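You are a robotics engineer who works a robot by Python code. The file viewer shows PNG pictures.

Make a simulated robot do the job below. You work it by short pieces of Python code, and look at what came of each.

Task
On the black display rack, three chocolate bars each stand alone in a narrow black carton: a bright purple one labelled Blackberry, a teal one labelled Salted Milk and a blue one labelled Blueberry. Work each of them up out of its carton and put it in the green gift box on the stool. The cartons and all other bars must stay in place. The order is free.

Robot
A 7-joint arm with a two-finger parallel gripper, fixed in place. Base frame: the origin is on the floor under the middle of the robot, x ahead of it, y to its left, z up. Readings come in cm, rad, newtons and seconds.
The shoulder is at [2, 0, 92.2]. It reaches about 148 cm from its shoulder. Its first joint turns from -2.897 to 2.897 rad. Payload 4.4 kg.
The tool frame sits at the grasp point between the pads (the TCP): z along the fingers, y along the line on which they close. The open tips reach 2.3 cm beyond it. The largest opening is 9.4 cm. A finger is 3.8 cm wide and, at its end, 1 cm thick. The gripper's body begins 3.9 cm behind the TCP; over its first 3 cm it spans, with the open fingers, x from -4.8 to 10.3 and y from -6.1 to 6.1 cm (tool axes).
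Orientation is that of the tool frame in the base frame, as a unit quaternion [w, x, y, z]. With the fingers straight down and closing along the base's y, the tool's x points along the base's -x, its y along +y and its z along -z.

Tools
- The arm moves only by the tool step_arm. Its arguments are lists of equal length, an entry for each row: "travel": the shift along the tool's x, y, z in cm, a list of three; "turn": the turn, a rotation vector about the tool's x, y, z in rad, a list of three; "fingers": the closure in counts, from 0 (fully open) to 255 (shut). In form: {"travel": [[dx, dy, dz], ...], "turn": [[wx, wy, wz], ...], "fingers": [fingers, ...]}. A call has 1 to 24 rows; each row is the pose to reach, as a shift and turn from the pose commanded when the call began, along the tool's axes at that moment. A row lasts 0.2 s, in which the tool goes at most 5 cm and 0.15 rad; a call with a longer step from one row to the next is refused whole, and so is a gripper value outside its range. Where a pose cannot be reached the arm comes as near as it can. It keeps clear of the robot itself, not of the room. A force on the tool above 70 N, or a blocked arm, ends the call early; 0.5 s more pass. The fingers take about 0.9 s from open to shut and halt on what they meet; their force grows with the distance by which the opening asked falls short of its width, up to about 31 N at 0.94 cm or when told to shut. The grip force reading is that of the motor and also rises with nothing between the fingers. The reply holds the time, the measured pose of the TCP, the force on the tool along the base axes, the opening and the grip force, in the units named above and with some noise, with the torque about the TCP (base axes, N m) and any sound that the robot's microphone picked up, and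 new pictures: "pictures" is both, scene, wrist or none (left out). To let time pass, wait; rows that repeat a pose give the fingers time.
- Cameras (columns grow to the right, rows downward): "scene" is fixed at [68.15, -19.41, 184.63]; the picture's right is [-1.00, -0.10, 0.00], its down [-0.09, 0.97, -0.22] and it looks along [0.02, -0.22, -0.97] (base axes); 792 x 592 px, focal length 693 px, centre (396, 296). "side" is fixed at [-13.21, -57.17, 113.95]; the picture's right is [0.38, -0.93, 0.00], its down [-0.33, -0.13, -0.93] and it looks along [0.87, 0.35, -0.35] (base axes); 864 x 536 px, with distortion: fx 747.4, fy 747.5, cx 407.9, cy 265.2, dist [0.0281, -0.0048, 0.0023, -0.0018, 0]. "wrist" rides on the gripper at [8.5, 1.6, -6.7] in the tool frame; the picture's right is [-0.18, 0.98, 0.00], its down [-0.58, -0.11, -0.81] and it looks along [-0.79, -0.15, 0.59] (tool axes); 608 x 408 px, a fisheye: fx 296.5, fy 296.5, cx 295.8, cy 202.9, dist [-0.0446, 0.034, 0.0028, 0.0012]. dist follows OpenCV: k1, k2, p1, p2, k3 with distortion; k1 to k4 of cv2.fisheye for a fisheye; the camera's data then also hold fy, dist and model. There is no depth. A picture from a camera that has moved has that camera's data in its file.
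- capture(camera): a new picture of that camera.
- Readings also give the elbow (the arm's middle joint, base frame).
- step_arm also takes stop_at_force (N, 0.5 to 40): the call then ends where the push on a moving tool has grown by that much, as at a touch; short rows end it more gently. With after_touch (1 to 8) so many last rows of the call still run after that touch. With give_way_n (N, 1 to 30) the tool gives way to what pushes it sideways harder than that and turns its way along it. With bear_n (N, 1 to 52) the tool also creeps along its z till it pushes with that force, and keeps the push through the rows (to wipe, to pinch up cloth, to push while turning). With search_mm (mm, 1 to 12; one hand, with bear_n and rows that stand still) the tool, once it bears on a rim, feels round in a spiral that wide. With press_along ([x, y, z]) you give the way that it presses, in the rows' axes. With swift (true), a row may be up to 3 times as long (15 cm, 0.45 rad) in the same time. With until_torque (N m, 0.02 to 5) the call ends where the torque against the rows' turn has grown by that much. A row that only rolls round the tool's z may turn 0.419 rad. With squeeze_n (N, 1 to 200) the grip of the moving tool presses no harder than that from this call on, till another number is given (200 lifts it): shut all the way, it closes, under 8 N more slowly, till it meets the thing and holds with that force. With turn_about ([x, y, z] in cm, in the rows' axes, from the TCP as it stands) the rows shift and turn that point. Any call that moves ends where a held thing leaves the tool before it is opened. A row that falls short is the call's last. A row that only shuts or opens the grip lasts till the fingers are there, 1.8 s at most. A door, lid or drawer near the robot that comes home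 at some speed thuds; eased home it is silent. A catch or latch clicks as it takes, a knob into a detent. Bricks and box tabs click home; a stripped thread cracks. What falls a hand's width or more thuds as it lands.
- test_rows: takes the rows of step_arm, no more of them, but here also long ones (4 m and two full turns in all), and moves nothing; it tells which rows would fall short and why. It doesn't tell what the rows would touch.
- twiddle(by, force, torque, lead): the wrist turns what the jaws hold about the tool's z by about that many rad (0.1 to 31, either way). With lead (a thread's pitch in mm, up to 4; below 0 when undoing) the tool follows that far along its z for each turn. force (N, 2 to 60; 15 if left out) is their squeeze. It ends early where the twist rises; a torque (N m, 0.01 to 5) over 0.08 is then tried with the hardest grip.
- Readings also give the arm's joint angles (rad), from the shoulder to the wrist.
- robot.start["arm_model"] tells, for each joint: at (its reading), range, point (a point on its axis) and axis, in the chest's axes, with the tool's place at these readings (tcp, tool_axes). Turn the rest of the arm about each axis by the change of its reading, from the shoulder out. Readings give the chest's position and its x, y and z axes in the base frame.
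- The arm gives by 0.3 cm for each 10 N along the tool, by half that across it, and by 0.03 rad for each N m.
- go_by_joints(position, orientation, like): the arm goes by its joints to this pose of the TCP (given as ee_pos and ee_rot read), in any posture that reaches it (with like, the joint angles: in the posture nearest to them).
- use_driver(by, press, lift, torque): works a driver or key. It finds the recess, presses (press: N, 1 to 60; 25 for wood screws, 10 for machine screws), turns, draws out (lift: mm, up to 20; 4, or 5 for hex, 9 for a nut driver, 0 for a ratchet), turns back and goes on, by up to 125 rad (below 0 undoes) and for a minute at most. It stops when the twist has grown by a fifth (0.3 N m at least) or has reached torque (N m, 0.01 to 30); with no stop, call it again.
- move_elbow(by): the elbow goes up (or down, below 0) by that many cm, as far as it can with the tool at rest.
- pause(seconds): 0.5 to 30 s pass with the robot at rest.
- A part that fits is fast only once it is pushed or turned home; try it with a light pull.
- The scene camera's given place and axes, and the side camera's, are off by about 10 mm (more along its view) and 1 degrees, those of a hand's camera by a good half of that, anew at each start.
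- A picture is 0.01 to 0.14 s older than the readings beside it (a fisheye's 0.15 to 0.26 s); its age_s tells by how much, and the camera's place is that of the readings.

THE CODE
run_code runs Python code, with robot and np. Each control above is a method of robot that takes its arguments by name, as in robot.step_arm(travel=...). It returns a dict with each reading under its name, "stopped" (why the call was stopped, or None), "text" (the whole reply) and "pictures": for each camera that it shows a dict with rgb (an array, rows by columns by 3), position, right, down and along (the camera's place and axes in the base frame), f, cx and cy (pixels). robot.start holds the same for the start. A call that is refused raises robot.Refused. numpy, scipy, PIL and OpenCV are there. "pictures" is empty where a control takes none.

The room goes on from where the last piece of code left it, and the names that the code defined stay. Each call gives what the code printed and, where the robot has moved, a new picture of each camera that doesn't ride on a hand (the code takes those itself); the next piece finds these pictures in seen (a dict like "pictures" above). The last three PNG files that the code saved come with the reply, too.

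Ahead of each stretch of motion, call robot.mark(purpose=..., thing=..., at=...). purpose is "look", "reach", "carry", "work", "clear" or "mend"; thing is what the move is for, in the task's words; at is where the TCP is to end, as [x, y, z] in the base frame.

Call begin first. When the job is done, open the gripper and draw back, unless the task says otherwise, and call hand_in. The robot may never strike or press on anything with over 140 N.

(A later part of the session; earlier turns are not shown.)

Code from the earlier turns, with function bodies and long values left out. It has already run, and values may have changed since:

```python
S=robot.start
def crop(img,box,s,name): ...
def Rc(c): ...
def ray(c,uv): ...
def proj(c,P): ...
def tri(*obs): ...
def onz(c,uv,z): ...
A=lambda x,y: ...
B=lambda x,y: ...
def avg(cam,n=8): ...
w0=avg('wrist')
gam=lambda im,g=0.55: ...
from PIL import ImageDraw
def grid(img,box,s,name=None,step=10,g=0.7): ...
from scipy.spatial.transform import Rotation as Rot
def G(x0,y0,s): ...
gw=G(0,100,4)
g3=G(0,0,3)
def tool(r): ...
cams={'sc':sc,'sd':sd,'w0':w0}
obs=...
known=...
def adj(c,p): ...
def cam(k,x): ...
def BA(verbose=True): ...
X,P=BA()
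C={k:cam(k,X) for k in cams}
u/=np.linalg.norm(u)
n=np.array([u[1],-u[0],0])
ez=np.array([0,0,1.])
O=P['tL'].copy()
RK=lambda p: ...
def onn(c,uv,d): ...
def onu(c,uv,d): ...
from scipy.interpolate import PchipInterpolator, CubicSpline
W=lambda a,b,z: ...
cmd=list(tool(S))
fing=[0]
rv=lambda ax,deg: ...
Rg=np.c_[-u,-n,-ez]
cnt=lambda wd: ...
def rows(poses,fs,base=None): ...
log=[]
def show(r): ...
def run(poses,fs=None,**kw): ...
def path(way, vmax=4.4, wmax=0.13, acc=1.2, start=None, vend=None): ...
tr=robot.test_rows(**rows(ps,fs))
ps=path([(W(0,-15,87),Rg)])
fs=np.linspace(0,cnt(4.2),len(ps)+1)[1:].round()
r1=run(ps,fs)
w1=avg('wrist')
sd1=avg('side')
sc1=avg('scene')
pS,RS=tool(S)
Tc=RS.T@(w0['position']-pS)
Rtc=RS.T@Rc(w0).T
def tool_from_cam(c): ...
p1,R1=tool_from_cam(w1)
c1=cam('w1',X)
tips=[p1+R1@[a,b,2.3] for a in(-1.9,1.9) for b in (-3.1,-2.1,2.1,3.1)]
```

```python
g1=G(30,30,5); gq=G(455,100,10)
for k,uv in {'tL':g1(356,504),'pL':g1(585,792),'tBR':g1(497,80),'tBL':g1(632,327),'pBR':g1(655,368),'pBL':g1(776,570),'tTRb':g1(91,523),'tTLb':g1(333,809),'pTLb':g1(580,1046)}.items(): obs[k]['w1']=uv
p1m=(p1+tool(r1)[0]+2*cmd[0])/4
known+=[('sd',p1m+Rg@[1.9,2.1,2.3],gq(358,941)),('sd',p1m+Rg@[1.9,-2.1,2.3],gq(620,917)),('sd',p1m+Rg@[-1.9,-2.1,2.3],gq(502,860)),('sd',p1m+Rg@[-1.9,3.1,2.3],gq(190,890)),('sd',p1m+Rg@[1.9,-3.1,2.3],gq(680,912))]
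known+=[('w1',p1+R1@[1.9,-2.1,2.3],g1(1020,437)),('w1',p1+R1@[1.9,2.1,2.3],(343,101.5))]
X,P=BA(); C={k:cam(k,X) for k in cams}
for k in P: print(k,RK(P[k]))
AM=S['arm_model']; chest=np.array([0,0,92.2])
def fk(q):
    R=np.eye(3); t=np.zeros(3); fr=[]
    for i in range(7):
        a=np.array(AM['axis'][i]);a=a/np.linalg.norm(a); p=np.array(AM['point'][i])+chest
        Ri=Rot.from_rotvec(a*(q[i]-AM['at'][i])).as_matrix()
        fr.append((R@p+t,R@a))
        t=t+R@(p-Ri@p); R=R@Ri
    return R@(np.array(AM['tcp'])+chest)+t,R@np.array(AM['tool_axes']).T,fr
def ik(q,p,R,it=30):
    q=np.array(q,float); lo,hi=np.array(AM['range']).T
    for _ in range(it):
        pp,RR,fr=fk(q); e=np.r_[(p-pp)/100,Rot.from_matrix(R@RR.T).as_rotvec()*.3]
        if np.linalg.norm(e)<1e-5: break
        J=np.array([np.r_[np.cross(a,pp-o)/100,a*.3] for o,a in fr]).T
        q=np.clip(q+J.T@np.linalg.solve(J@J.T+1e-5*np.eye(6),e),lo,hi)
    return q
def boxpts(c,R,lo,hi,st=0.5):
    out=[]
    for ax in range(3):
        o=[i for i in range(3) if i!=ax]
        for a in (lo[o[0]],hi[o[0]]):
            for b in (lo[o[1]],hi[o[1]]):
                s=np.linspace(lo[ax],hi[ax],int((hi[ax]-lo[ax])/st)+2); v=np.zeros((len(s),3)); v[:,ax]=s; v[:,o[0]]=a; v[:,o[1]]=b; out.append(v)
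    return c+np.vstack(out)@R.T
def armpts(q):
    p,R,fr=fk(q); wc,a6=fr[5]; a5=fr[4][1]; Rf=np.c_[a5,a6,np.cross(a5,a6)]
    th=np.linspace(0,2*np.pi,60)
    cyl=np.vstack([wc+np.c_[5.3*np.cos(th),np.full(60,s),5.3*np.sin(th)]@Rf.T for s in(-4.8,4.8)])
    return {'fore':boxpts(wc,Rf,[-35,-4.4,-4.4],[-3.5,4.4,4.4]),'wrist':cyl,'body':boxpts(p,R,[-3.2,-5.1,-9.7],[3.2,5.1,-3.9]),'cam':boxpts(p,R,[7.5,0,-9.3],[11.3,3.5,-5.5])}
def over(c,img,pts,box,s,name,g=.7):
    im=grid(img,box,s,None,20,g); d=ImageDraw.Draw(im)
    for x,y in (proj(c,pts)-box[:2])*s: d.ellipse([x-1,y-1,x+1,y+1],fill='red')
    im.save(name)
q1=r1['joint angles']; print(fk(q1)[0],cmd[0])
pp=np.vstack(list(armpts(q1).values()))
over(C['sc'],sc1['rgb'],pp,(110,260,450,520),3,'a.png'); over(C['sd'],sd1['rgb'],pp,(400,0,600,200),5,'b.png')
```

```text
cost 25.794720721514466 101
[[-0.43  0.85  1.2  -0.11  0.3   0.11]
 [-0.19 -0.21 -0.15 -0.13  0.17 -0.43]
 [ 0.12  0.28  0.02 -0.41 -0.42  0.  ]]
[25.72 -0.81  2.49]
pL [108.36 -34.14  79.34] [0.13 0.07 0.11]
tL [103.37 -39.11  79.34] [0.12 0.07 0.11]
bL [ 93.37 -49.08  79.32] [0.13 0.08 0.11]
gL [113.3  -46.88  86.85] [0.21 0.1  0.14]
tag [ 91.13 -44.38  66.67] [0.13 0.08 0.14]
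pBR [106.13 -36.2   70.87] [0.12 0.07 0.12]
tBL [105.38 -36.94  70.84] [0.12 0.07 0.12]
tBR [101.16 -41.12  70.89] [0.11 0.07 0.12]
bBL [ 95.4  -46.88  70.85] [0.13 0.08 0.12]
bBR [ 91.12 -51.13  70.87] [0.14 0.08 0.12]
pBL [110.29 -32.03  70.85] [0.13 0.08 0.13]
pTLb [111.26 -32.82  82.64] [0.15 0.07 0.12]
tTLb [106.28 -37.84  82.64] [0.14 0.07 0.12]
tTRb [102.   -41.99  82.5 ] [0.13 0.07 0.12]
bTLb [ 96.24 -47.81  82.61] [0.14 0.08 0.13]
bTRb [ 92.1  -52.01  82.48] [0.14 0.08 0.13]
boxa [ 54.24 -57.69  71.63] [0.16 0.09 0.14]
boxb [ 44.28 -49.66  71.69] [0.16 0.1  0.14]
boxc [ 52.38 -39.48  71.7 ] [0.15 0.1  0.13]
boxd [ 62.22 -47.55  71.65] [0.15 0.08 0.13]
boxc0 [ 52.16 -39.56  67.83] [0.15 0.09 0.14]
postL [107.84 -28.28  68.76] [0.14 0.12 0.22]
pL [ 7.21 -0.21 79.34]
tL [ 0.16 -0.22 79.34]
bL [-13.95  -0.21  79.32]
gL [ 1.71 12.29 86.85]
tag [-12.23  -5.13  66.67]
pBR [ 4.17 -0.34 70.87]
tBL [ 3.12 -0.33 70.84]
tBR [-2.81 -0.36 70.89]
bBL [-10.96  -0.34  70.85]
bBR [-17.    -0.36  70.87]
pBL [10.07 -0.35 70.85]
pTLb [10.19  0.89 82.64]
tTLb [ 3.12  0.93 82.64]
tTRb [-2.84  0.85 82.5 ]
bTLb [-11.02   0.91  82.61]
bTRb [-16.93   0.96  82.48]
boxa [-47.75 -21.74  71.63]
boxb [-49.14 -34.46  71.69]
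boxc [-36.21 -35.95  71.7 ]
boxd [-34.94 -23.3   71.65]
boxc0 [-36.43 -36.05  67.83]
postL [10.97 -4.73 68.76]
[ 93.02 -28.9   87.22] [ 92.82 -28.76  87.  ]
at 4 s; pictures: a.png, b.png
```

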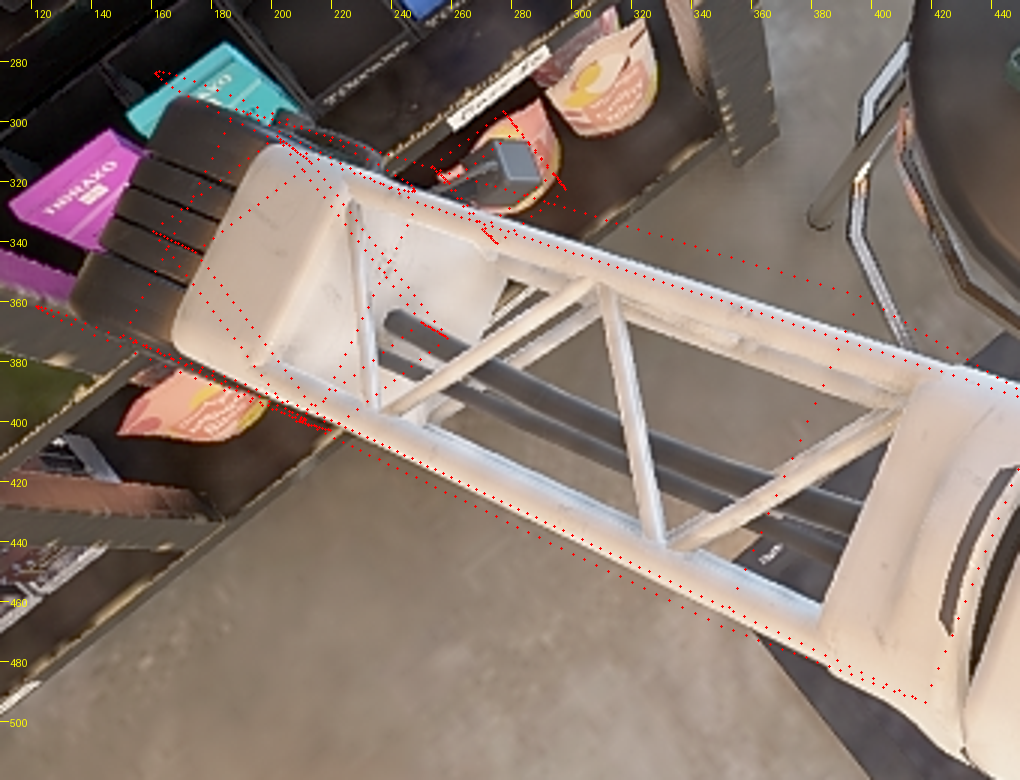

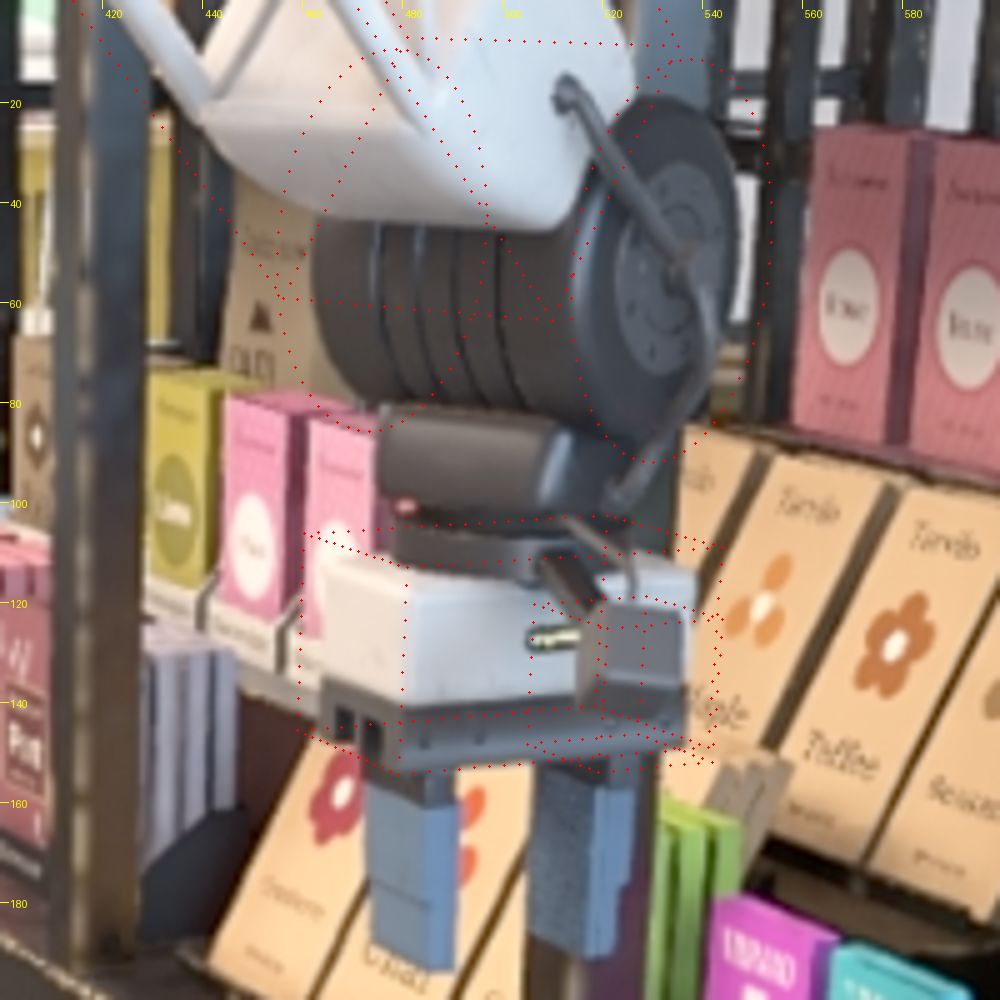

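```python
df=RK(P['tag'])[1]+0.15
for nm,uv in {'upper bot R':g3(893,335),'upper bot L':g3(45,960),'shelf R':g3(1000,722)}.items(): print(nm,RK(onn(C['sc'],uv,df)))
for nm,uv in {'postL top R':gw(152,1050)}.items(): print(nm,RK(onn(C['w0'],uv,df)))
for uv in [g3(1067,947),g3(1110,915)]: print('postR foot',RK(onz(C['sc'],uv,0)))
OB={'upper':([-30,-5.1,115.1],[100,40,119]),'postL':([10.9,-5.1,68],[14.9,-1.9,116]),'postR':([-31,-6,0],[-25,0,200]),'side':([-30,0,0],[-25,50,200]),
    'shelf':([-30,-5.1,65],[100,40,68.6]),'row2':([-24,11.9,68],[5,20,90.3])}
def clear(q,extra=None):
    out={}; parts=armpts(q)
    if extra is not None: parts['bar']=extra
    for pn,pts in parts.items():
        r=np.c_[(pts-O)@u,(pts-O)@n,pts[:,2]]
        for k,(lo,hi) in OB.items():
            d=np.linalg.norm(np.maximum(0,np.maximum(lo-r,r-hi)),axis=1).min()
            if d<out.get(k,(99,))[0]: out[k]=(round(float(d),1),pn)
    return out
def sim(ps,q,bar=None,lim=6):
    for p,R in ps:
        q=ik(q,p,R); c=clear(q,None if bar is None else p+bar@R.T)
        print(RK(p),q,{k:v for k,v in c.items() if v[0]<lim})
    return q
tilt=lambda d,R=Rg:rv(u,-d)@R
print(tilt(10)[:,2]@n)
ps=path([(W(.15,-3,85.9),Rg),(W(.15,-0.3,85.6),Rg),(W(.15,.33,84.4),Rg),(W(.15,.33,83.05),Rg)],vmax=2.5,acc=(1.0,0.4))
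qq=sim(ps,q1)
sim([(W(.15,.33,86),Rg),(W(.15,-1.5,86),tilt(8))],qq)
```

```text
upper bot R [-25.09  -4.98 114.76]
upper bot L [ 10.8   -4.98 114.63]
shelf R [-25.04  -4.98  68.35]
postL top R [ 11.06  -4.98 115.3 ]
postR foot [-25.43  -4.98   0.  ]
postR foot [-30.26  -5.15   0.  ]
0.17364817766693036
[  0.01 -14.52  86.96] [ 0.31  0.52  0.3   1.45 -0.    0.87 -1.09] {}
[  0.04 -13.16  86.85] [ 0.32  0.54  0.29  1.43 -0.    0.88 -1.1 ] {}
[  0.08 -10.98  86.67] [ 0.32  0.57  0.28  1.39 -0.    0.9  -1.11] {'postL': (5.3, 'wrist')}
[ 0.11 -8.65 86.46] [ 0.33  0.61  0.27  1.35 -0.    0.92 -1.12] {'upper': (5.2, 'fore'), 'postL': (4.2, 'wrist')}
[ 0.14 -6.31 86.23] [ 0.34  0.64  0.25  1.3  -0.    0.94 -1.13] {'upper': (4.1, 'fore'), 'postL': (4.2, 'wrist')}
[ 0.15 -4.03 86.01] [ 0.35  0.68  0.24  1.26 -0.    0.97 -1.14] {'upper': (3.0, 'fore'), 'postL': (4.2, 'wrist')}
[ 0.15 -2.07 85.83] [ 0.36  0.71  0.23  1.22 -0.    0.99 -1.15] {'upper': (2.3, 'fore'), 'postL': (4.9, 'wrist')}
[ 0.15 -0.47 85.65] [ 0.37  0.74  0.22  1.18 -0.    1.   -1.15] {'upper': (1.7, 'fore'), 'postL': (5.6, 'wrist')}
[ 0.15  0.28 84.72] [ 0.37  0.76  0.21  1.17 -0.    1.   -1.15] {'upper': (2.0, 'fore'), 'postL': (5.9, 'wrist')}
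[ 0.15  0.33 83.81] [ 0.37  0.76  0.22  1.17 -0.    0.99 -1.15] {'upper': (2.6, 'fore'), 'postL': (5.9, 'wrist')}
[ 0.15  0.33 83.26] [ 0.37  0.77  0.22  1.17 -0.    0.99 -1.15] {'upper': (3.0, 'fore'), 'postL': (5.9, 'wrist')}
[ 0.15  0.33 83.05] [ 0.37  0.77  0.22  1.17 -0.    0.99 -1.15] {'upper': (3.1, 'fore'), 'postL': (5.9, 'wrist')}
[ 0.15  0.33 86.  ] [ 0.37  0.75  0.21  1.17 -0.    1.02 -1.15] {'upper': (1.1, 'fore'), 'postL': (5.9, 'wrist')}
[ 0.15 -1.5  86.  ] [ 0.35  0.68  0.25  1.25 -0.08  0.84 -1.09] {'upper': (2.9, 'fore'), 'postL': (4.1, 'wrist')}
at 4 s; pictures: none, as the robot has not moved
```

```python
OB['upper']=([-30,-5.1,114.7],[100,40,119])
ps=path([(W(.15,-3.2,85.8),tilt(7)),(W(.15,-0.4,85.3),tilt(5)),(W(.15,.3,84.1),tilt(1.5)),(W(.15,.33,83.05),Rg)],vmax=2.8,acc=(1.0,0.4))
sim(ps,q1,lim=4)
r2=run(ps)
w2=avg('wrist'); sd2=avg('side',4)
print(RK(tool_from_cam(w2)[0]))
grid(w2['rgb'],(180,20,440,260),4,'a.png',20)
grid(sd2['rgb'],(500,0,680,300),4,'b.png',20)
```

```text
[  0.01 -14.46  86.98] [ 0.31  0.52  0.3   1.46 -0.01  0.86 -1.09] {}
[  0.04 -12.94  86.89] [ 0.31  0.53  0.3   1.44 -0.03  0.83 -1.08] {}
[  0.09 -10.46  86.68] [ 0.32  0.55  0.29  1.4  -0.06  0.81 -1.07] {}
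[ 0.13 -7.7  86.38] [ 0.33  0.59  0.28  1.36 -0.07  0.81 -1.07] {}
[ 0.15 -5.12 86.06] [ 0.34  0.63  0.27  1.31 -0.07  0.82 -1.08] {}
[ 0.15 -2.94 85.77] [ 0.35  0.66  0.26  1.27 -0.07  0.84 -1.09] {'upper': (3.3, 'fore')}
[ 0.15 -1.16 85.53] [ 0.36  0.7   0.24  1.23 -0.06  0.88 -1.11] {'upper': (2.5, 'fore')}
[ 0.15  0.02 84.86] [ 0.37  0.73  0.23  1.19 -0.03  0.93 -1.13] {'upper': (2.1, 'fore')}
[ 0.15  0.31 83.9 ] [ 0.37  0.76  0.22  1.17 -0.01  0.97 -1.15] {'upper': (2.4, 'fore')}
[ 0.15  0.33 83.28] [ 0.37  0.76  0.22  1.17 -0.    0.98 -1.15] {'upper': (2.7, 'fore')}
[ 0.15  0.33 83.05] [ 0.37  0.77  0.22  1.17 -0.    0.99 -1.15] {'upper': (2.8, 'fore')}
t 6.4 stopped None pos [103.88 -39.64  83.18] rack [ 0.15  0.51 83.18] err [ 0.13 -0.13  0.13] [-0.12 -0.3  -0.09]
  F [0.0, 0.0, 0.0] T [0.02, -0.01, 0.03] grip 4.21 0.0 q [0.372, 0.764, 0.225, 1.161, 0.0, 0.986, -1.154] elbow [52.7, -19.63, 131.14]
   joints allow a turn about the tool's z of [4.014, -1.745]
[ 0.29  0.42 83.19]
at 6 s; pictures: scene, side, a.png, b.png
```

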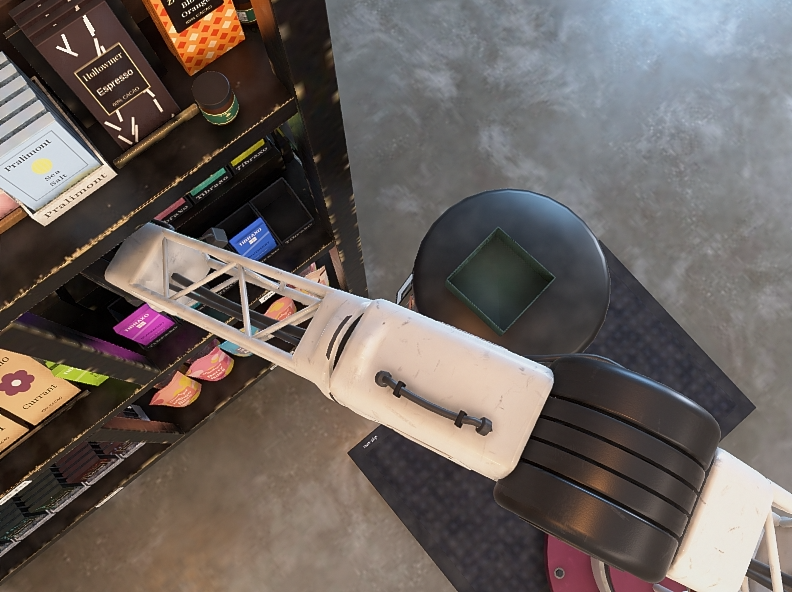

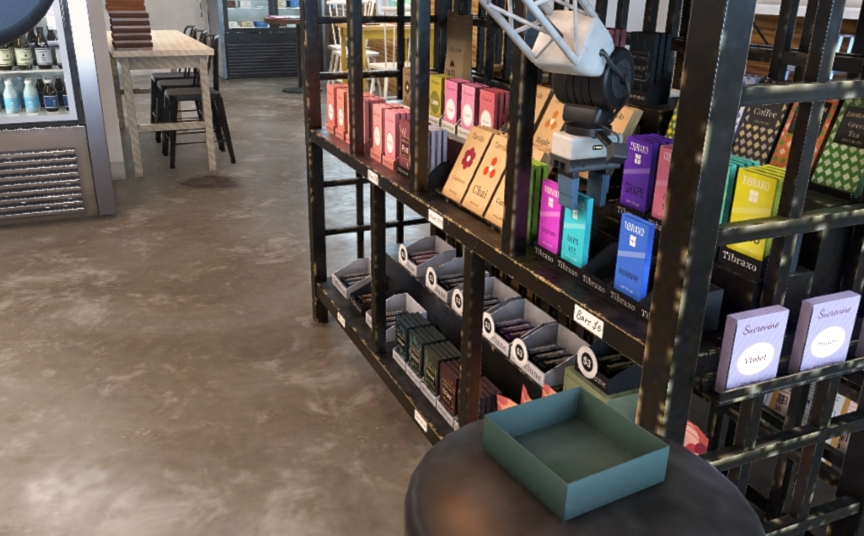

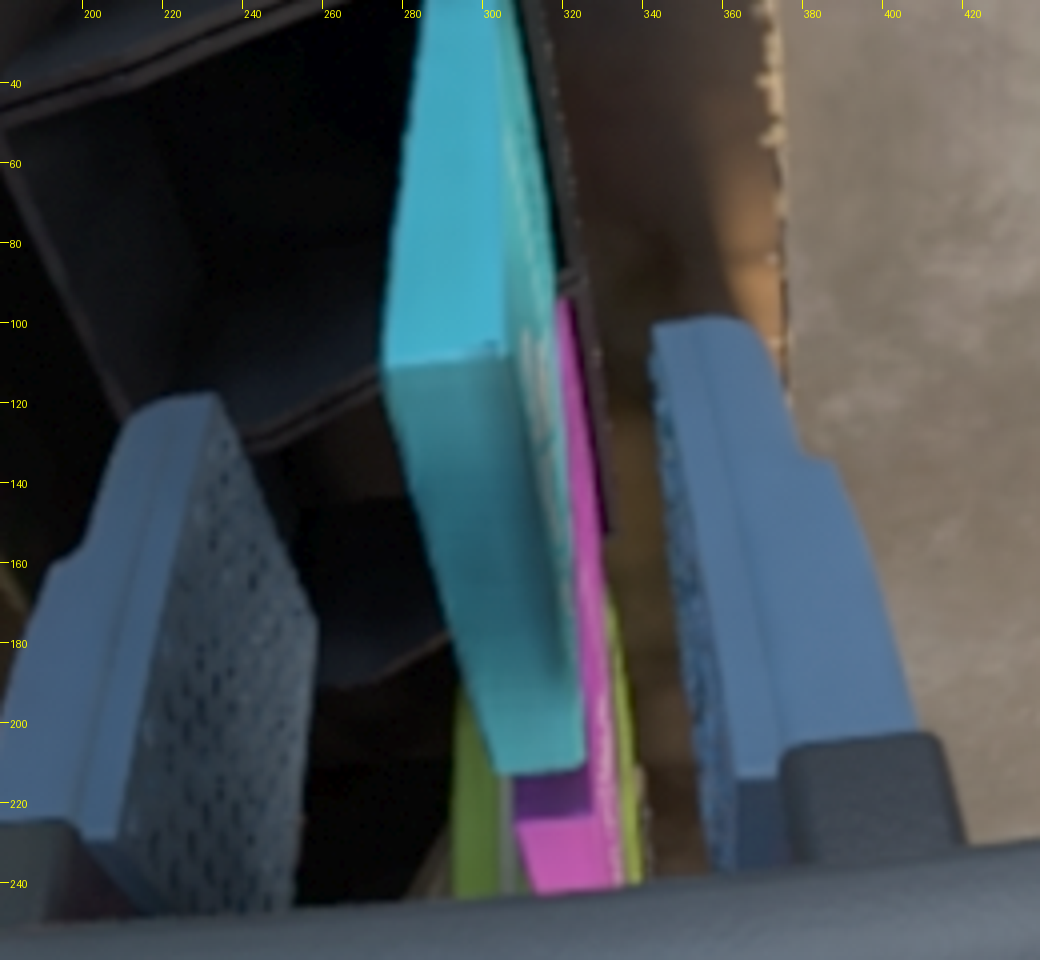

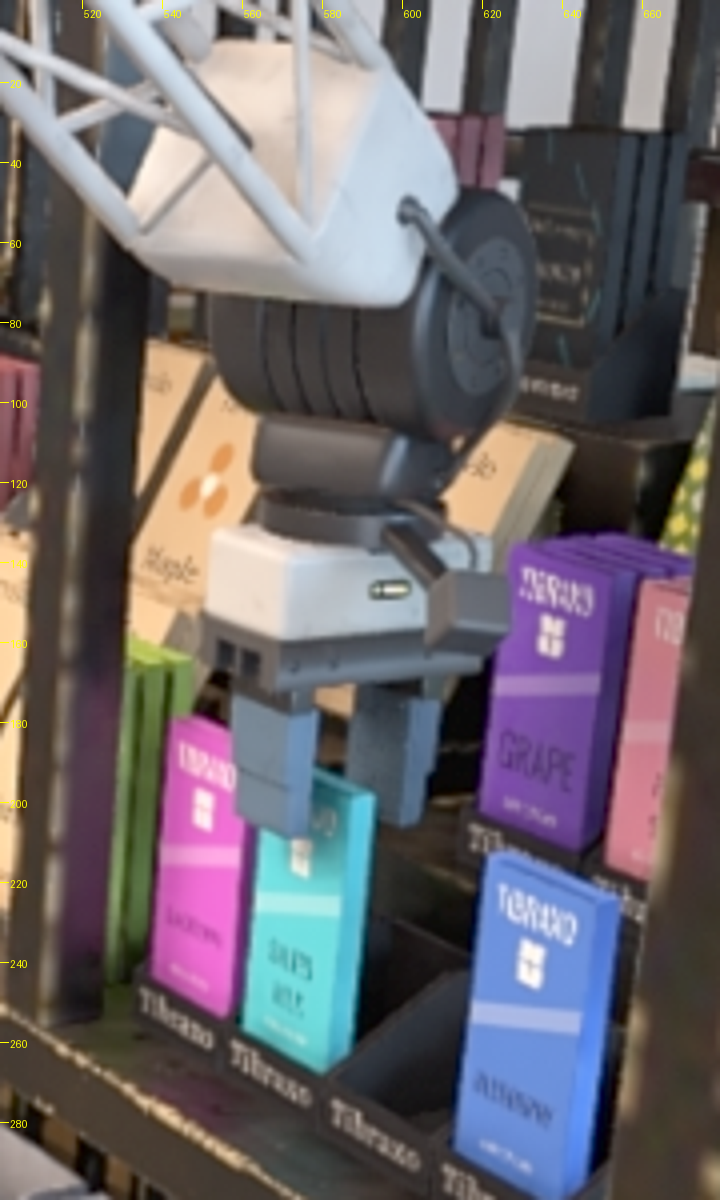

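```python
def wtool(c):
    c=dict(c); c['position']=Tc.copy(); c['right'],c['down'],c['along']=Rtc.T; return adj(c,X[12:18])
WT=wtool(w2); ga=G(180,20,4)
for uv in [(383,366),(505,352),(497,776),(585,768)]: print(onz(WT,ga(*uv),0.6))
print(tri((C['w1'],obs['tTRb']['w1']),(adj(w2,X[12:18]),ga(383,366))),tri((C['w1'],obs['tTLb']['w1']),(adj(w2,X[12:18]),ga(497,776))))
r3=run([tuple(cmd)],[255],squeeze_n=22)
w3=avg('wrist',4)
grid(w3['rgb'],(180,0,440,260),4,'a.png',20)
```

```text
[ 3.   -0.04  0.6 ]
[2.95 0.92 0.6 ]
[-2.85 -0.13  0.6 ]
[-2.87  0.89  0.6 ]
(array([101.61, -41.72,  82.81]), [0.05, 0.05]) (array([105.76, -37.75,  82.87]), [0.05, 0.05])
t 8.5 stopped None pos [103.88 -39.64  83.18] rack [ 0.15  0.51 83.18] err [ 0.13 -0.13  0.13] [-0.19 -0.45 -0.09]
  F [-0.5, 0.2, -0.3] T [-0.02, 0.03, 0.02] grip 1.06 18.6 q [0.372, 0.764, 0.225, 1.161, 0.0, 0.986, -1.154] elbow [52.59, -19.58, 131.13]
   mean force [-0.11, -0.15, 0.15]
   joints allow a turn about the tool's z of [4.014, -1.745]
at 9 s; pictures: scene, side, a.png
```

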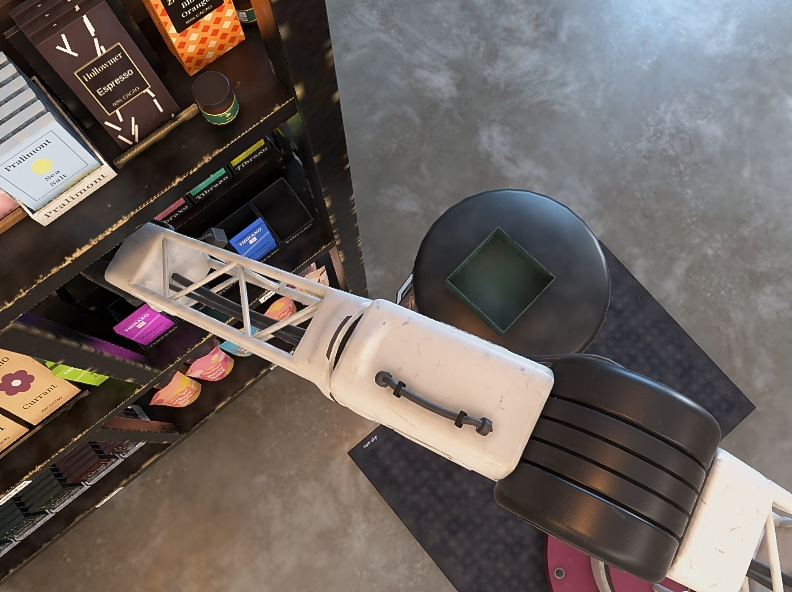

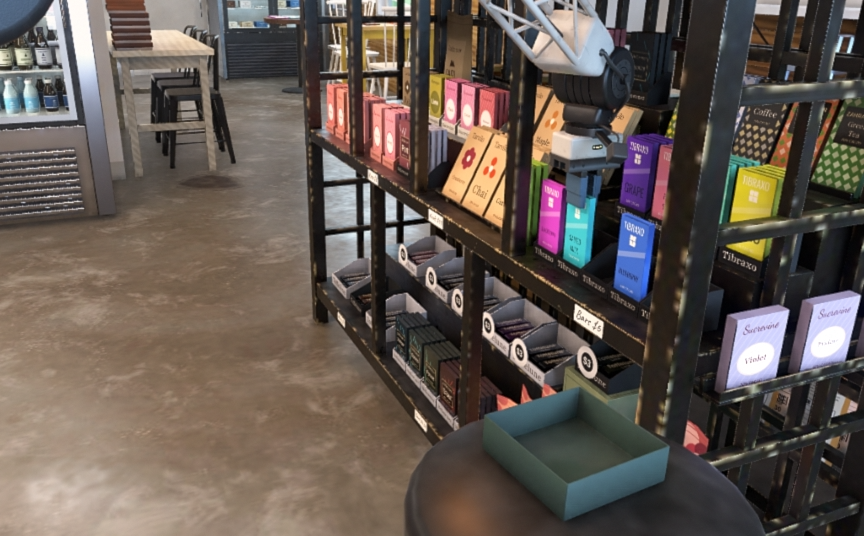

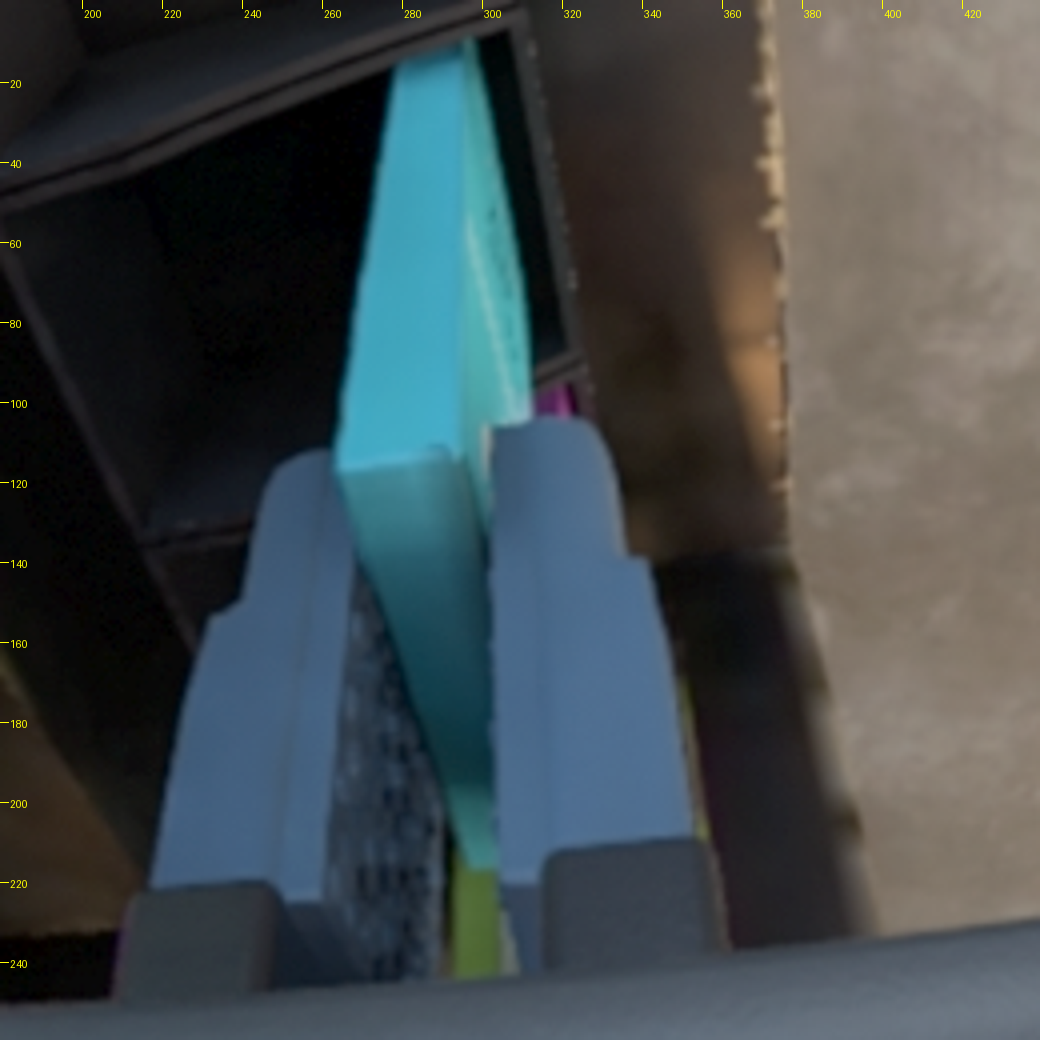

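```python
Cb=np.mean([P['box'+k] for k in 'abcd'],0); ang=np.radians(-38.7)
e1=np.array([np.cos(ang),np.sin(ang),0]); e2=np.array([-np.sin(ang),np.cos(ang),0])
BX=lambda p:np.array([(p-Cb)@e1,(p-Cb)@e2,(p-Cb)[2]])
BW=lambda a,b,c:Cb+a*e1+b*e2+c*ez
def Rb(th):
    t=np.radians(th); z=np.cos(t)*e1-np.sin(t)*ez; x=-e2; return np.c_[x,np.cross(z,x),z]
at=lambda p,R,loc:(p-R@np.array(loc),R)
barT=boxpts(np.zeros(3),np.eye(3),[-3,-.55,.6],[3,.55,14.3])
def jway(qa,qb,pa,pb,k=7,bump=0):
    out=[]; ea=pa[0]-fk(qa)[0]
    for s in np.linspace(0,1,k+1)[1:-1]:
        p,R,_=fk(qa+(qb-qa)*s); out.append((p+ez*bump*np.sin(np.pi*s),R))
    return out
ft=[0,0,14.3]
out=[at(W(.15,.33,70.0),tilt(2),ft),at(W(.15,.33,71.9),tilt(7),ft),at(W(0,-1.5,73.2),tilt(12),ft),at(W(-2.5,-7.5,74.6),tilt(18),ft)]
q=np.array(r3['joint angles'])
for p,R in out: q=ik(q,p,R)
pre=at(BW(4.6,3.5,2.6),Rb(27),ft); hov=at(BW(4.7,2.6,0.3),Rb(23),ft)
qb=ik([.74,.0,.6,2.2,-.1,-1,-1.5],*pre); print(q,qb)
ps=path(out+jway(q,qb,out[-1],pre)+[pre,hov],vmax=4.4,wmax=.13,acc=(.7,.9)); print(len(ps))
qq=np.array(r3['joint angles'])
for p,R in ps:
    qq=ik(qq,p,R); c=clear(qq,p+barT@R.T); print('foot',RK(p+R@ft),BX(p+R@ft),qq,{k:v for k,v in c.items() if v[0]<4})
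print(robot.test_rows(**rows(ps[:24],[255]*len(ps[:24])))['text'])
```

```text
[ 0.32  0.44  0.35  1.5  -0.26  0.58 -0.9 ] [ 0.73  0.07  0.63  2.22 -0.06 -0.88 -1.56]
21
foot [ 0.15  0.33 69.14] [33.71 38.64 -2.52] [ 0.37  0.76  0.23  1.17 -0.    0.98 -1.15] {'upper': (2.7, 'fore'), 'shelf': (0.5, 'bar')}
foot [ 0.15  0.33 70.12] [33.71 38.64 -1.55] [ 0.37  0.73  0.23  1.19 -0.02  0.95 -1.14] {'upper': (2.4, 'fore'), 'shelf': (1.5, 'bar')}
foot [ 0.15  0.41 71.32] [33.78 38.64 -0.35] [ 0.36  0.7   0.24  1.22 -0.05  0.9  -1.11] {'upper': (2.2, 'fore'), 'shelf': (2.7, 'bar')}
foot [ 0.12 -0.22 72.53] [33.16 38.67  0.86] [ 0.35  0.65  0.26  1.27 -0.09  0.81 -1.07] {'upper': (2.9, 'fore'), 'shelf': (3.8, 'bar')}
foot [-0.12 -2.29 73.46] [31.08 38.67  1.79] [ 0.33  0.58  0.29  1.35 -0.15  0.72 -1.01] {}
foot [-0.96 -5.29 74.16] [27.99 38.16  2.49] [ 0.32  0.51  0.32  1.43 -0.2   0.65 -0.96] {}
foot [-3.3  -7.66 74.44] [25.38 36.11  2.78] [ 0.33  0.43  0.36  1.52 -0.27  0.54 -0.9 ] {}
foot [-6.25 -7.76 72.79] [24.95 33.18  1.13] [ 0.37  0.4   0.39  1.58 -0.24  0.41 -0.98] {}
foot [-9.4  -8.23 71.62] [24.14 30.1  -0.05] [ 0.41  0.36  0.42  1.65 -0.21  0.27 -1.05] {'shelf': (3.8, 'bar')}
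foot [-12.66  -9.03  70.83] [22.98 26.95 -0.84] [ 0.45  0.32  0.45  1.71 -0.19  0.13 -1.11] {'shelf': (3.8, 'bar')}
foot [-15.97 -10.13  70.35] [21.52 23.79 -1.31] [ 0.48  0.29  0.46  1.79 -0.22 -0.01 -1.12] {}
foot [-19.35 -11.5   70.2 ] [19.78 20.58 -1.46] [ 0.52  0.11  0.74  1.7  -0.24 -0.09 -1.14] {}
foot [-22.73 -13.16  70.36] [17.75 17.41 -1.31] [ 0.56  0.01  0.87  1.7  -0.2  -0.2  -1.23] {}
foot [-26.1  -15.1   70.73] [15.45 14.28 -0.93] [ 0.6  -0.06  0.93  1.74 -0.16 -0.31 -1.31] {}
foot [-29.39 -17.3   71.47] [12.89 11.25 -0.2 ] [ 0.63 -0.12  0.98  1.79 -0.13 -0.42 -1.37] {}
foot [-32.64 -19.77  72.29] [10.08  8.3   0.63] [ 0.67 -0.18  1.02  1.85 -0.11 -0.53 -1.44] {}
foot [-35.38 -22.48  73.13] [7.08 5.87 1.46] [ 0.69 -0.23  1.05  1.9  -0.08 -0.61 -1.5 ] {}
foot [-37.59 -24.53  74.02] [4.8  3.91 2.35] [ 0.72 -0.28  1.08  1.95 -0.06 -0.69 -1.54] {}
foot [-38.61 -24.61  73.44] [4.6  2.9  1.77] [ 0.74 -0.27  1.12  1.94 -0.08 -0.78 -1.54] {}
foot [-38.84 -24.53  72.37] [4.66 2.67 0.71] [ 0.74 -0.25  1.14  1.92 -0.09 -0.83 -1.54] {}
foot [-38.9  -24.48  71.97] [4.7 2.6 0.3] [ 0.75 -0.25  1.15  1.91 -0.09 -0.85 -1.54] {}
every row is in reach
at 9 s; pictures: scene, side
```

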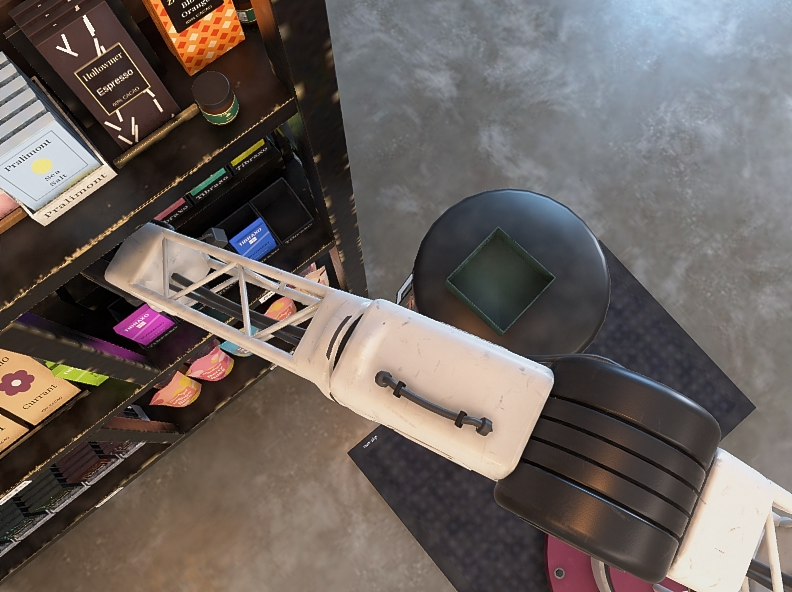

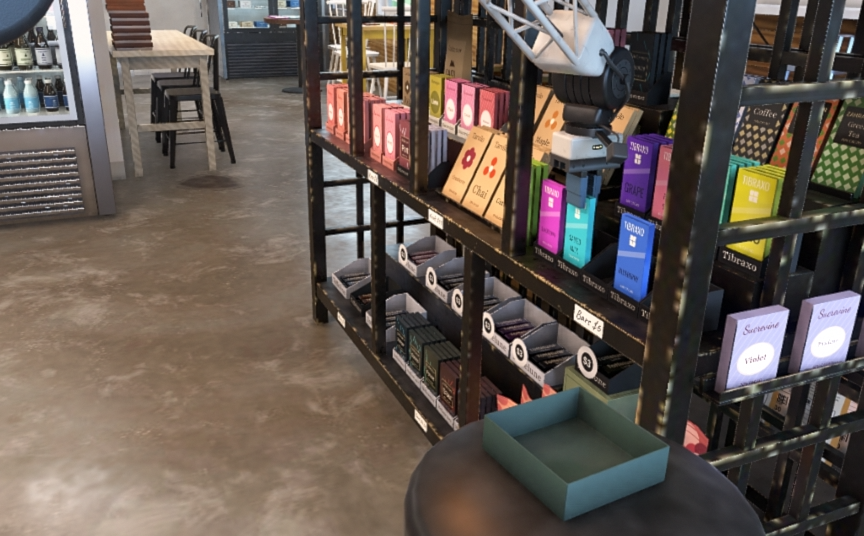

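```python
def ori(tau,phi,psi):
    a=np.radians(phi); return rv([np.sin(a),-np.cos(a),0],tau)@rv(ez,psi+45.094)@Rg
print(np.abs(ori(67,-38.7,-38.7)-Rb(23)).max(),np.abs(ori(12,-45.094,-45.094)-tilt(12)).max())
azi=lambda p:np.degrees(np.arctan2(p[1],p[0]-2))
def inpl(p,tau,psi,loc=ft): return at(p,ori(tau,azi(p),psi),loc)
def report(ps,q,bar=None,loc=ft,lim=4):
    q=np.array(q)
    for p,R in ps:
        q=ik(q,p,R); c=clear(q,None if bar is None else p+bar@R.T); print(RK(p+R@loc),BX(p+R@loc),'z %.1f'%p[2],q,{k:v for k,v in c.items() if v[0]<lim})
    return q
way=[at(W(.15,.33,70.0),tilt(2),ft),at(W(.15,.33,71.9),tilt(7),ft),at(W(0,-1.5,73.3),ori(12,-40,-45),ft),
     at(W(-3.5,-7.5,74.8),ori(20,-28,-44),ft),inpl(W(-12,-13,75.8),31,-43),inpl(W(-21.5,-17.5,76.2),43,-41.5),inpl(W(-30.5,-21.5,75.8),54,-40),
     at(BW(4.9,3.7,2.6),Rb(27),ft),at(BW(4.6,2.6,0.3),Rb(23),ft)]
ps=path(way,vmax=4.4,wmax=.13,acc=(.7,.9)); print(len(ps))
report(ps,r3['joint angles'],barT)
print(robot.test_rows(**rows(ps,[255]*len(ps)))['text'])
```

```text
7.409305147438734e-07 1.6735176950867953e-07
20
[ 0.15  0.33 69.15] [33.71 38.64 -2.51] z 83.5 [ 0.37  0.76  0.23  1.17 -0.    0.98 -1.15] {'upper': (2.7, 'fore'), 'shelf': (0.5, 'bar')}
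[ 0.15  0.33 70.16] [33.71 38.64 -1.51] z 84.4 [ 0.37  0.73  0.23  1.19 -0.02  0.95 -1.14] {'upper': (2.4, 'fore'), 'shelf': (1.5, 'bar')}
[ 0.15  0.41 71.37] [33.78 38.63 -0.29] z 85.6 [ 0.36  0.7   0.24  1.22 -0.05  0.89 -1.11] {'upper': (2.2, 'fore'), 'shelf': (2.7, 'bar')}
[ 0.12 -0.35 72.67] [33.03 38.69  1.  ] z 86.8 [ 0.35  0.64  0.27  1.28 -0.09  0.8  -1.08] {'upper': (2.9, 'fore')}
[-0.23 -2.43 73.63] [30.92 38.58  1.96] z 87.5 [ 0.34  0.56  0.3   1.36 -0.12  0.69 -1.05] {}
[-1.59 -5.08 74.35] [28.13 37.52  2.68] z 88.0 [ 0.35  0.48  0.33  1.46 -0.11  0.58 -1.06] {}
[-3.75 -7.76 74.84] [25.23 35.67  3.17] z 88.2 [ 0.36  0.4   0.37  1.55 -0.1   0.46 -1.08] {}
[-6.45 -9.91 75.19] [22.79 33.22  3.52] z 88.2 [ 0.38  0.33  0.4   1.64 -0.07  0.34 -1.13] {}
[ -9.58 -11.73  75.54] [20.63 30.32  3.87] z 88.1 [ 0.41  0.27  0.43  1.72 -0.01  0.22 -1.21] {}
[-12.98 -13.5   75.89] [18.5  27.14  4.23] z 88.0 [ 0.44  0.2   0.46  1.8  -0.02  0.11 -1.25] {}
[-16.47 -15.17  76.08] [16.45 23.85  4.42] z 87.6 [ 0.47  0.03  0.71  1.74 -0.17  0.03 -1.13] {}
[-19.98 -16.78  76.17] [14.46 20.55  4.5 ] z 87.0 [ 0.5  -0.25  1.09  1.58 -0.43  0.01 -0.92] {}
[-23.53 -18.45  76.21] [12.41 17.21  4.55] z 86.2 [ 0.54 -0.51  1.41  1.46 -0.47 -0.   -0.92] {}
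[-27.26 -20.12  76.06] [10.33 13.68  4.4 ] z 85.2 [ 0.58 -0.8   1.66  1.36 -0.5   0.   -0.94] {}
[-31.04 -21.73  75.75] [ 8.31 10.1   4.08] z 84.0 [ 0.62 -1.17  1.66  1.43 -0.47 -0.   -1.02] {}
[-34.65 -23.24  75.3 ] [6.4  6.69 3.63] z 82.8 [ 0.67 -0.83  1.66  1.56 -0.05 -0.27 -1.5 ] {}
[-37.27 -24.25  74.57] [5.11 4.19 2.91] z 81.3 [ 0.71 -0.83  1.66  1.61 -0.09 -0.38 -1.5 ] {}
[-38.44 -24.55  73.37] [4.68 3.07 1.7 ] z 79.4 [ 0.74 -0.79  1.66  1.63 -0.11 -0.5  -1.5 ] {}
[-38.81 -24.59  72.36] [4.6  2.7  0.69] z 78.1 [ 0.74 -0.75  1.66  1.64 -0.12 -0.56 -1.5 ] {}
[-38.91 -24.58  71.97] [4.6 2.6 0.3] z 77.6 [ 0.75 -0.74  1.66  1.64 -0.12 -0.59 -1.5 ] {}
would fall short: row 16 (row 16: the arm would meet the robot's body; short by 3.0 cm and 0.052 rad; another posture of the arm reaches the last pose)
at 9 s; pictures: scene, side
```

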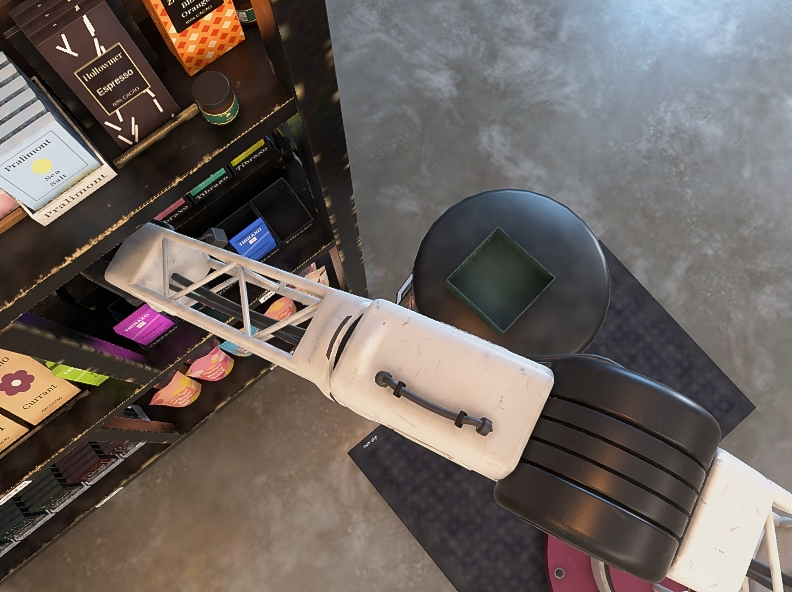

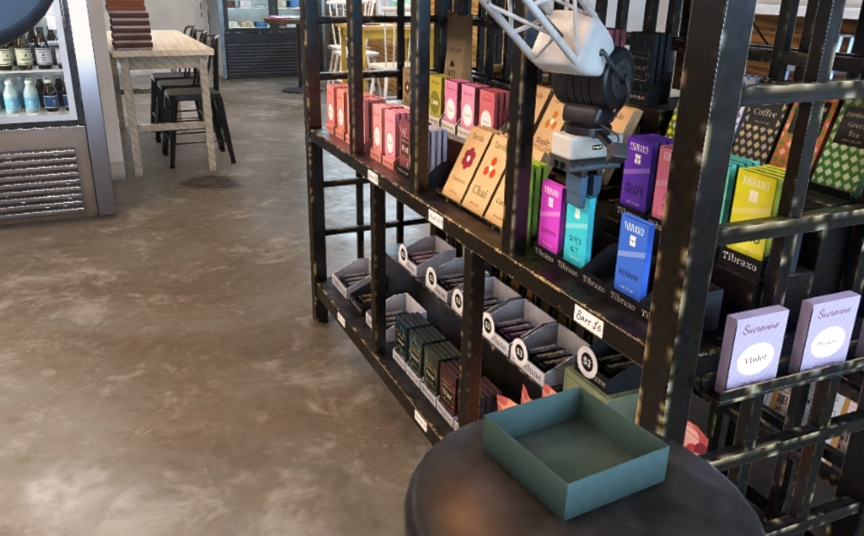

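```python
way=[at(W(.15,.33,70.0),tilt(2),ft),at(W(.15,.33,71.9),tilt(7),ft),at(W(0,-1.5,73.4),ori(12,-40,-45),ft),
     at(W(-3.0,-7.5,76),ori(19,-29,-44),ft),inpl(W(-6.5,-11,77.2),24,-43.5)]
ps=path(way,vmax=4.4,wmax=.13,acc=(.7,1.5)); print(len(ps))
qa=report(ps,r3['joint angles'],barT)
tr=robot.test_rows(**rows(ps,[255]*len(ps))); print(tr)
hov=at(BW(4.6,2.7,2.5),Rb(25),ft)
qb=ik([.74,.05,.6,2.25,-.1,-.9,-1.5],*hov); print(qb)
def jrep(qa,qb,bar,loc=ft):
    for s in np.linspace(0,1,11):
        q=np.array(qa)+(np.array(qb)-qa)*s; p,R,_=fk(q); c=clear(q,None if bar is None else p+bar@R.T)
        print(RK(p+R@loc),BX(p+R@loc),'z %.1f'%p[2],{k:v for k,v in c.items() if v[0]<10})
jrep(qa,qb,barT)
```

```text
10
[ 0.15  0.33 69.11] [33.71 38.64 -2.56] z 83.4 [ 0.37  0.76  0.23  1.17 -0.    0.98 -1.15] {'upper': (2.7, 'fore'), 'shelf': (0.5, 'bar')}
[ 0.15  0.33 70.05] [33.71 38.64 -1.61] z 84.3 [ 0.37  0.74  0.23  1.19 -0.02  0.95 -1.14] {'upper': (2.4, 'fore'), 'shelf': (1.4, 'bar')}
[ 0.15  0.41 71.21] [33.78 38.64 -0.45] z 85.5 [ 0.36  0.7   0.24  1.22 -0.05  0.9  -1.12] {'upper': (2.2, 'fore'), 'shelf': (2.6, 'bar')}
[ 0.13 -0.12 72.49] [33.26 38.67  0.83] z 86.6 [ 0.35  0.65  0.26  1.27 -0.09  0.82 -1.08] {'upper': (2.7, 'fore'), 'shelf': (3.8, 'bar')}
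[-0.09 -2.   73.67] [31.37 38.66  2.01] z 87.6 [ 0.34  0.58  0.29  1.35 -0.11  0.72 -1.05] {}
[-1.13 -4.54 74.87] [28.72 37.91  3.2 ] z 88.6 [ 0.34  0.5   0.32  1.43 -0.12  0.62 -1.05] {}
[-2.9  -7.36 75.95] [25.73 36.47  4.28] z 89.5 [ 0.35  0.42  0.35  1.53 -0.1   0.52 -1.07] {}
[-4.73 -9.48 76.71] [23.41 34.89  5.04] z 90.0 [ 0.37  0.35  0.38  1.6  -0.07  0.43 -1.12] {}
[ -6.02 -10.62  77.08] [22.14 33.73  5.42] z 90.2 [ 0.38  0.32  0.39  1.65 -0.02  0.38 -1.17] {}
[ -6.5 -11.   77.2] [21.71 33.3   5.53] z 90.3 [ 0.39  0.3   0.39  1.66 -0.    0.36 -1.2 ] {}
{'stopped': None, 'text': 'every row is in reach', 'every row is in reach': '', 'pictures': {}}
[ 0.74  0.09  0.63  2.22 -0.08 -0.94 -1.55]
[ -6.5 -11.   77.2] [21.71 33.3   5.53] z 90.3 {'shelf': (9.9, 'bar')}
[-10.12 -10.67  75.63] [21.63 29.66  3.96] z 88.2 {'shelf': (8.4, 'bar')}
[-13.73 -10.72  74.33] [21.18 26.08  2.67] z 86.4 {'postR': (9.2, 'bar'), 'shelf': (7.4, 'bar')}
[-17.3  -11.17  73.33] [20.34 22.59  1.66] z 84.8 {'postR': (6.5, 'bar'), 'shelf': (7.1, 'bar')}
[-20.79 -12.    72.6 ] [19.12 19.2   0.93] z 83.5 {'postR': (5.4, 'bar'), 'shelf': (7.3, 'bar')}
[-24.19 -13.22  72.16] [17.53 15.96  0.49] z 82.4 {'postR': (6.5, 'bar'), 'shelf': (8.2, 'bar')}
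[-27.46 -14.8   72.  ] [15.59 12.89  0.34] z 81.5 {'postR': (8.1, 'bar'), 'shelf': (9.6, 'bar')}
[-30.57 -16.75  72.13] [13.31 10.01  0.46] z 80.8 {}
[-33.52 -19.04  72.53] [10.71  7.34  0.87] z 80.4 {}
[-36.27 -21.66  73.21] [7.8  4.9  1.55] z 80.2 {}
[-38.81 -24.59  74.17] [4.6 2.7 2.5] z 80.2 {}
at 9 s; pictures: scene, side
```

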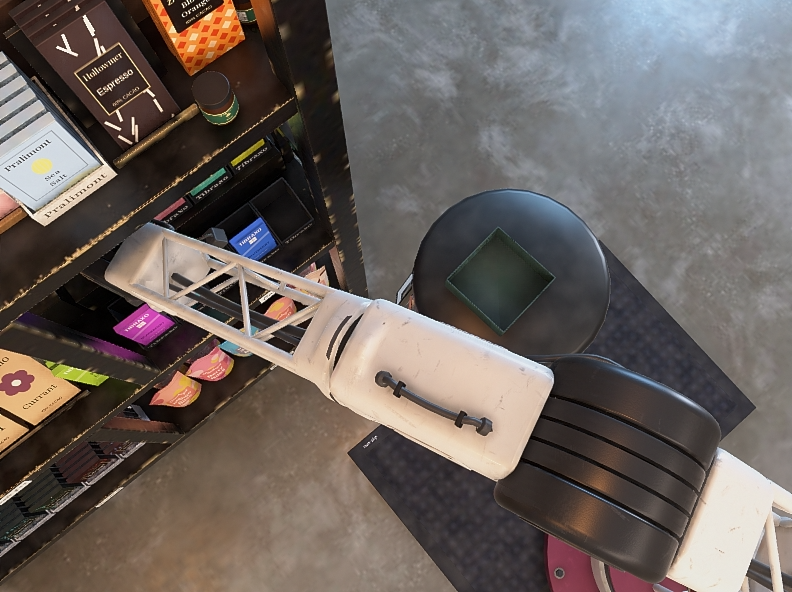

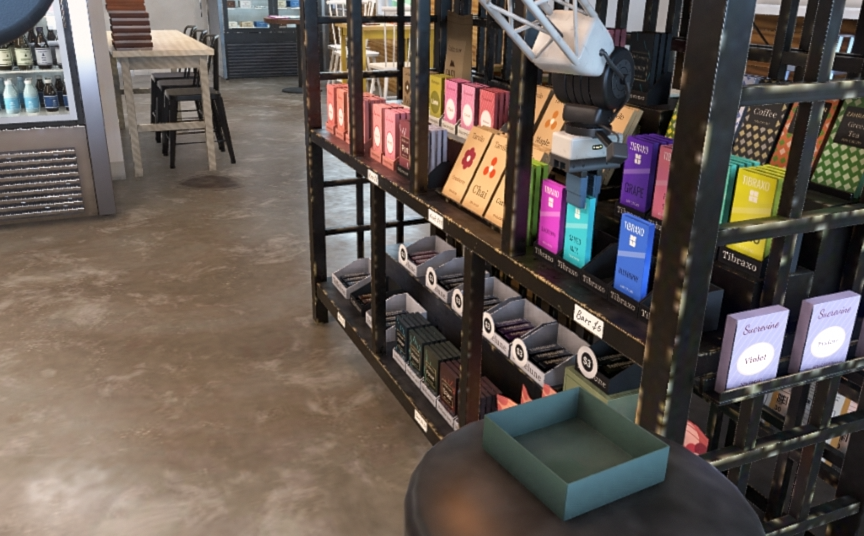

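```python
place1=at(BW(4.6,3.15,-3.25),Rb(19),ft)
robot.mark(purpose='carry',thing='teal Salted Milk bar',at=place1[0].tolist())
way=[at(W(.15,.33,70.0),tilt(2),ft),at(W(.15,.33,71.9),tilt(7),ft),at(W(0,-1.5,73.4),ori(12,-40,-45),ft),
     at(W(-2.6,-7.5,76),ori(18,-30,-44),ft),inpl(W(-7,-13.5,78),24,-43.5)]
ps=path(way,vmax=4.4,wmax=.13,acc=(.7,1.5))
r4=run(ps)
w4=avg('wrist',4); sd4=avg('side',4)
grid(w4['rgb'],(0,0,608,408),2,'a.png',50)
grid(sd4['rgb'],(450,60,690,340),4,'b.png',20)
```

```text
t 11.2 stopped None pos [ 83.55 -32.67  91.25] rack [ -9.33 -18.77  91.25] err [ 0.03 -0.07  0.19] [-0.16 -0.11 -0.16]
  F [-0.4, 0.3, -0.1] T [0.0, 0.05, -0.01] grip 1.06 18.4 q [0.38, 0.284, 0.358, 1.73, -0.005, 0.349, -1.189] elbow [33.02, -12.32, 148.74]
   joints allow a turn about the tool's z of [4.189, -1.745]
at 11 s; pictures: scene, side, a.png, b.png
```

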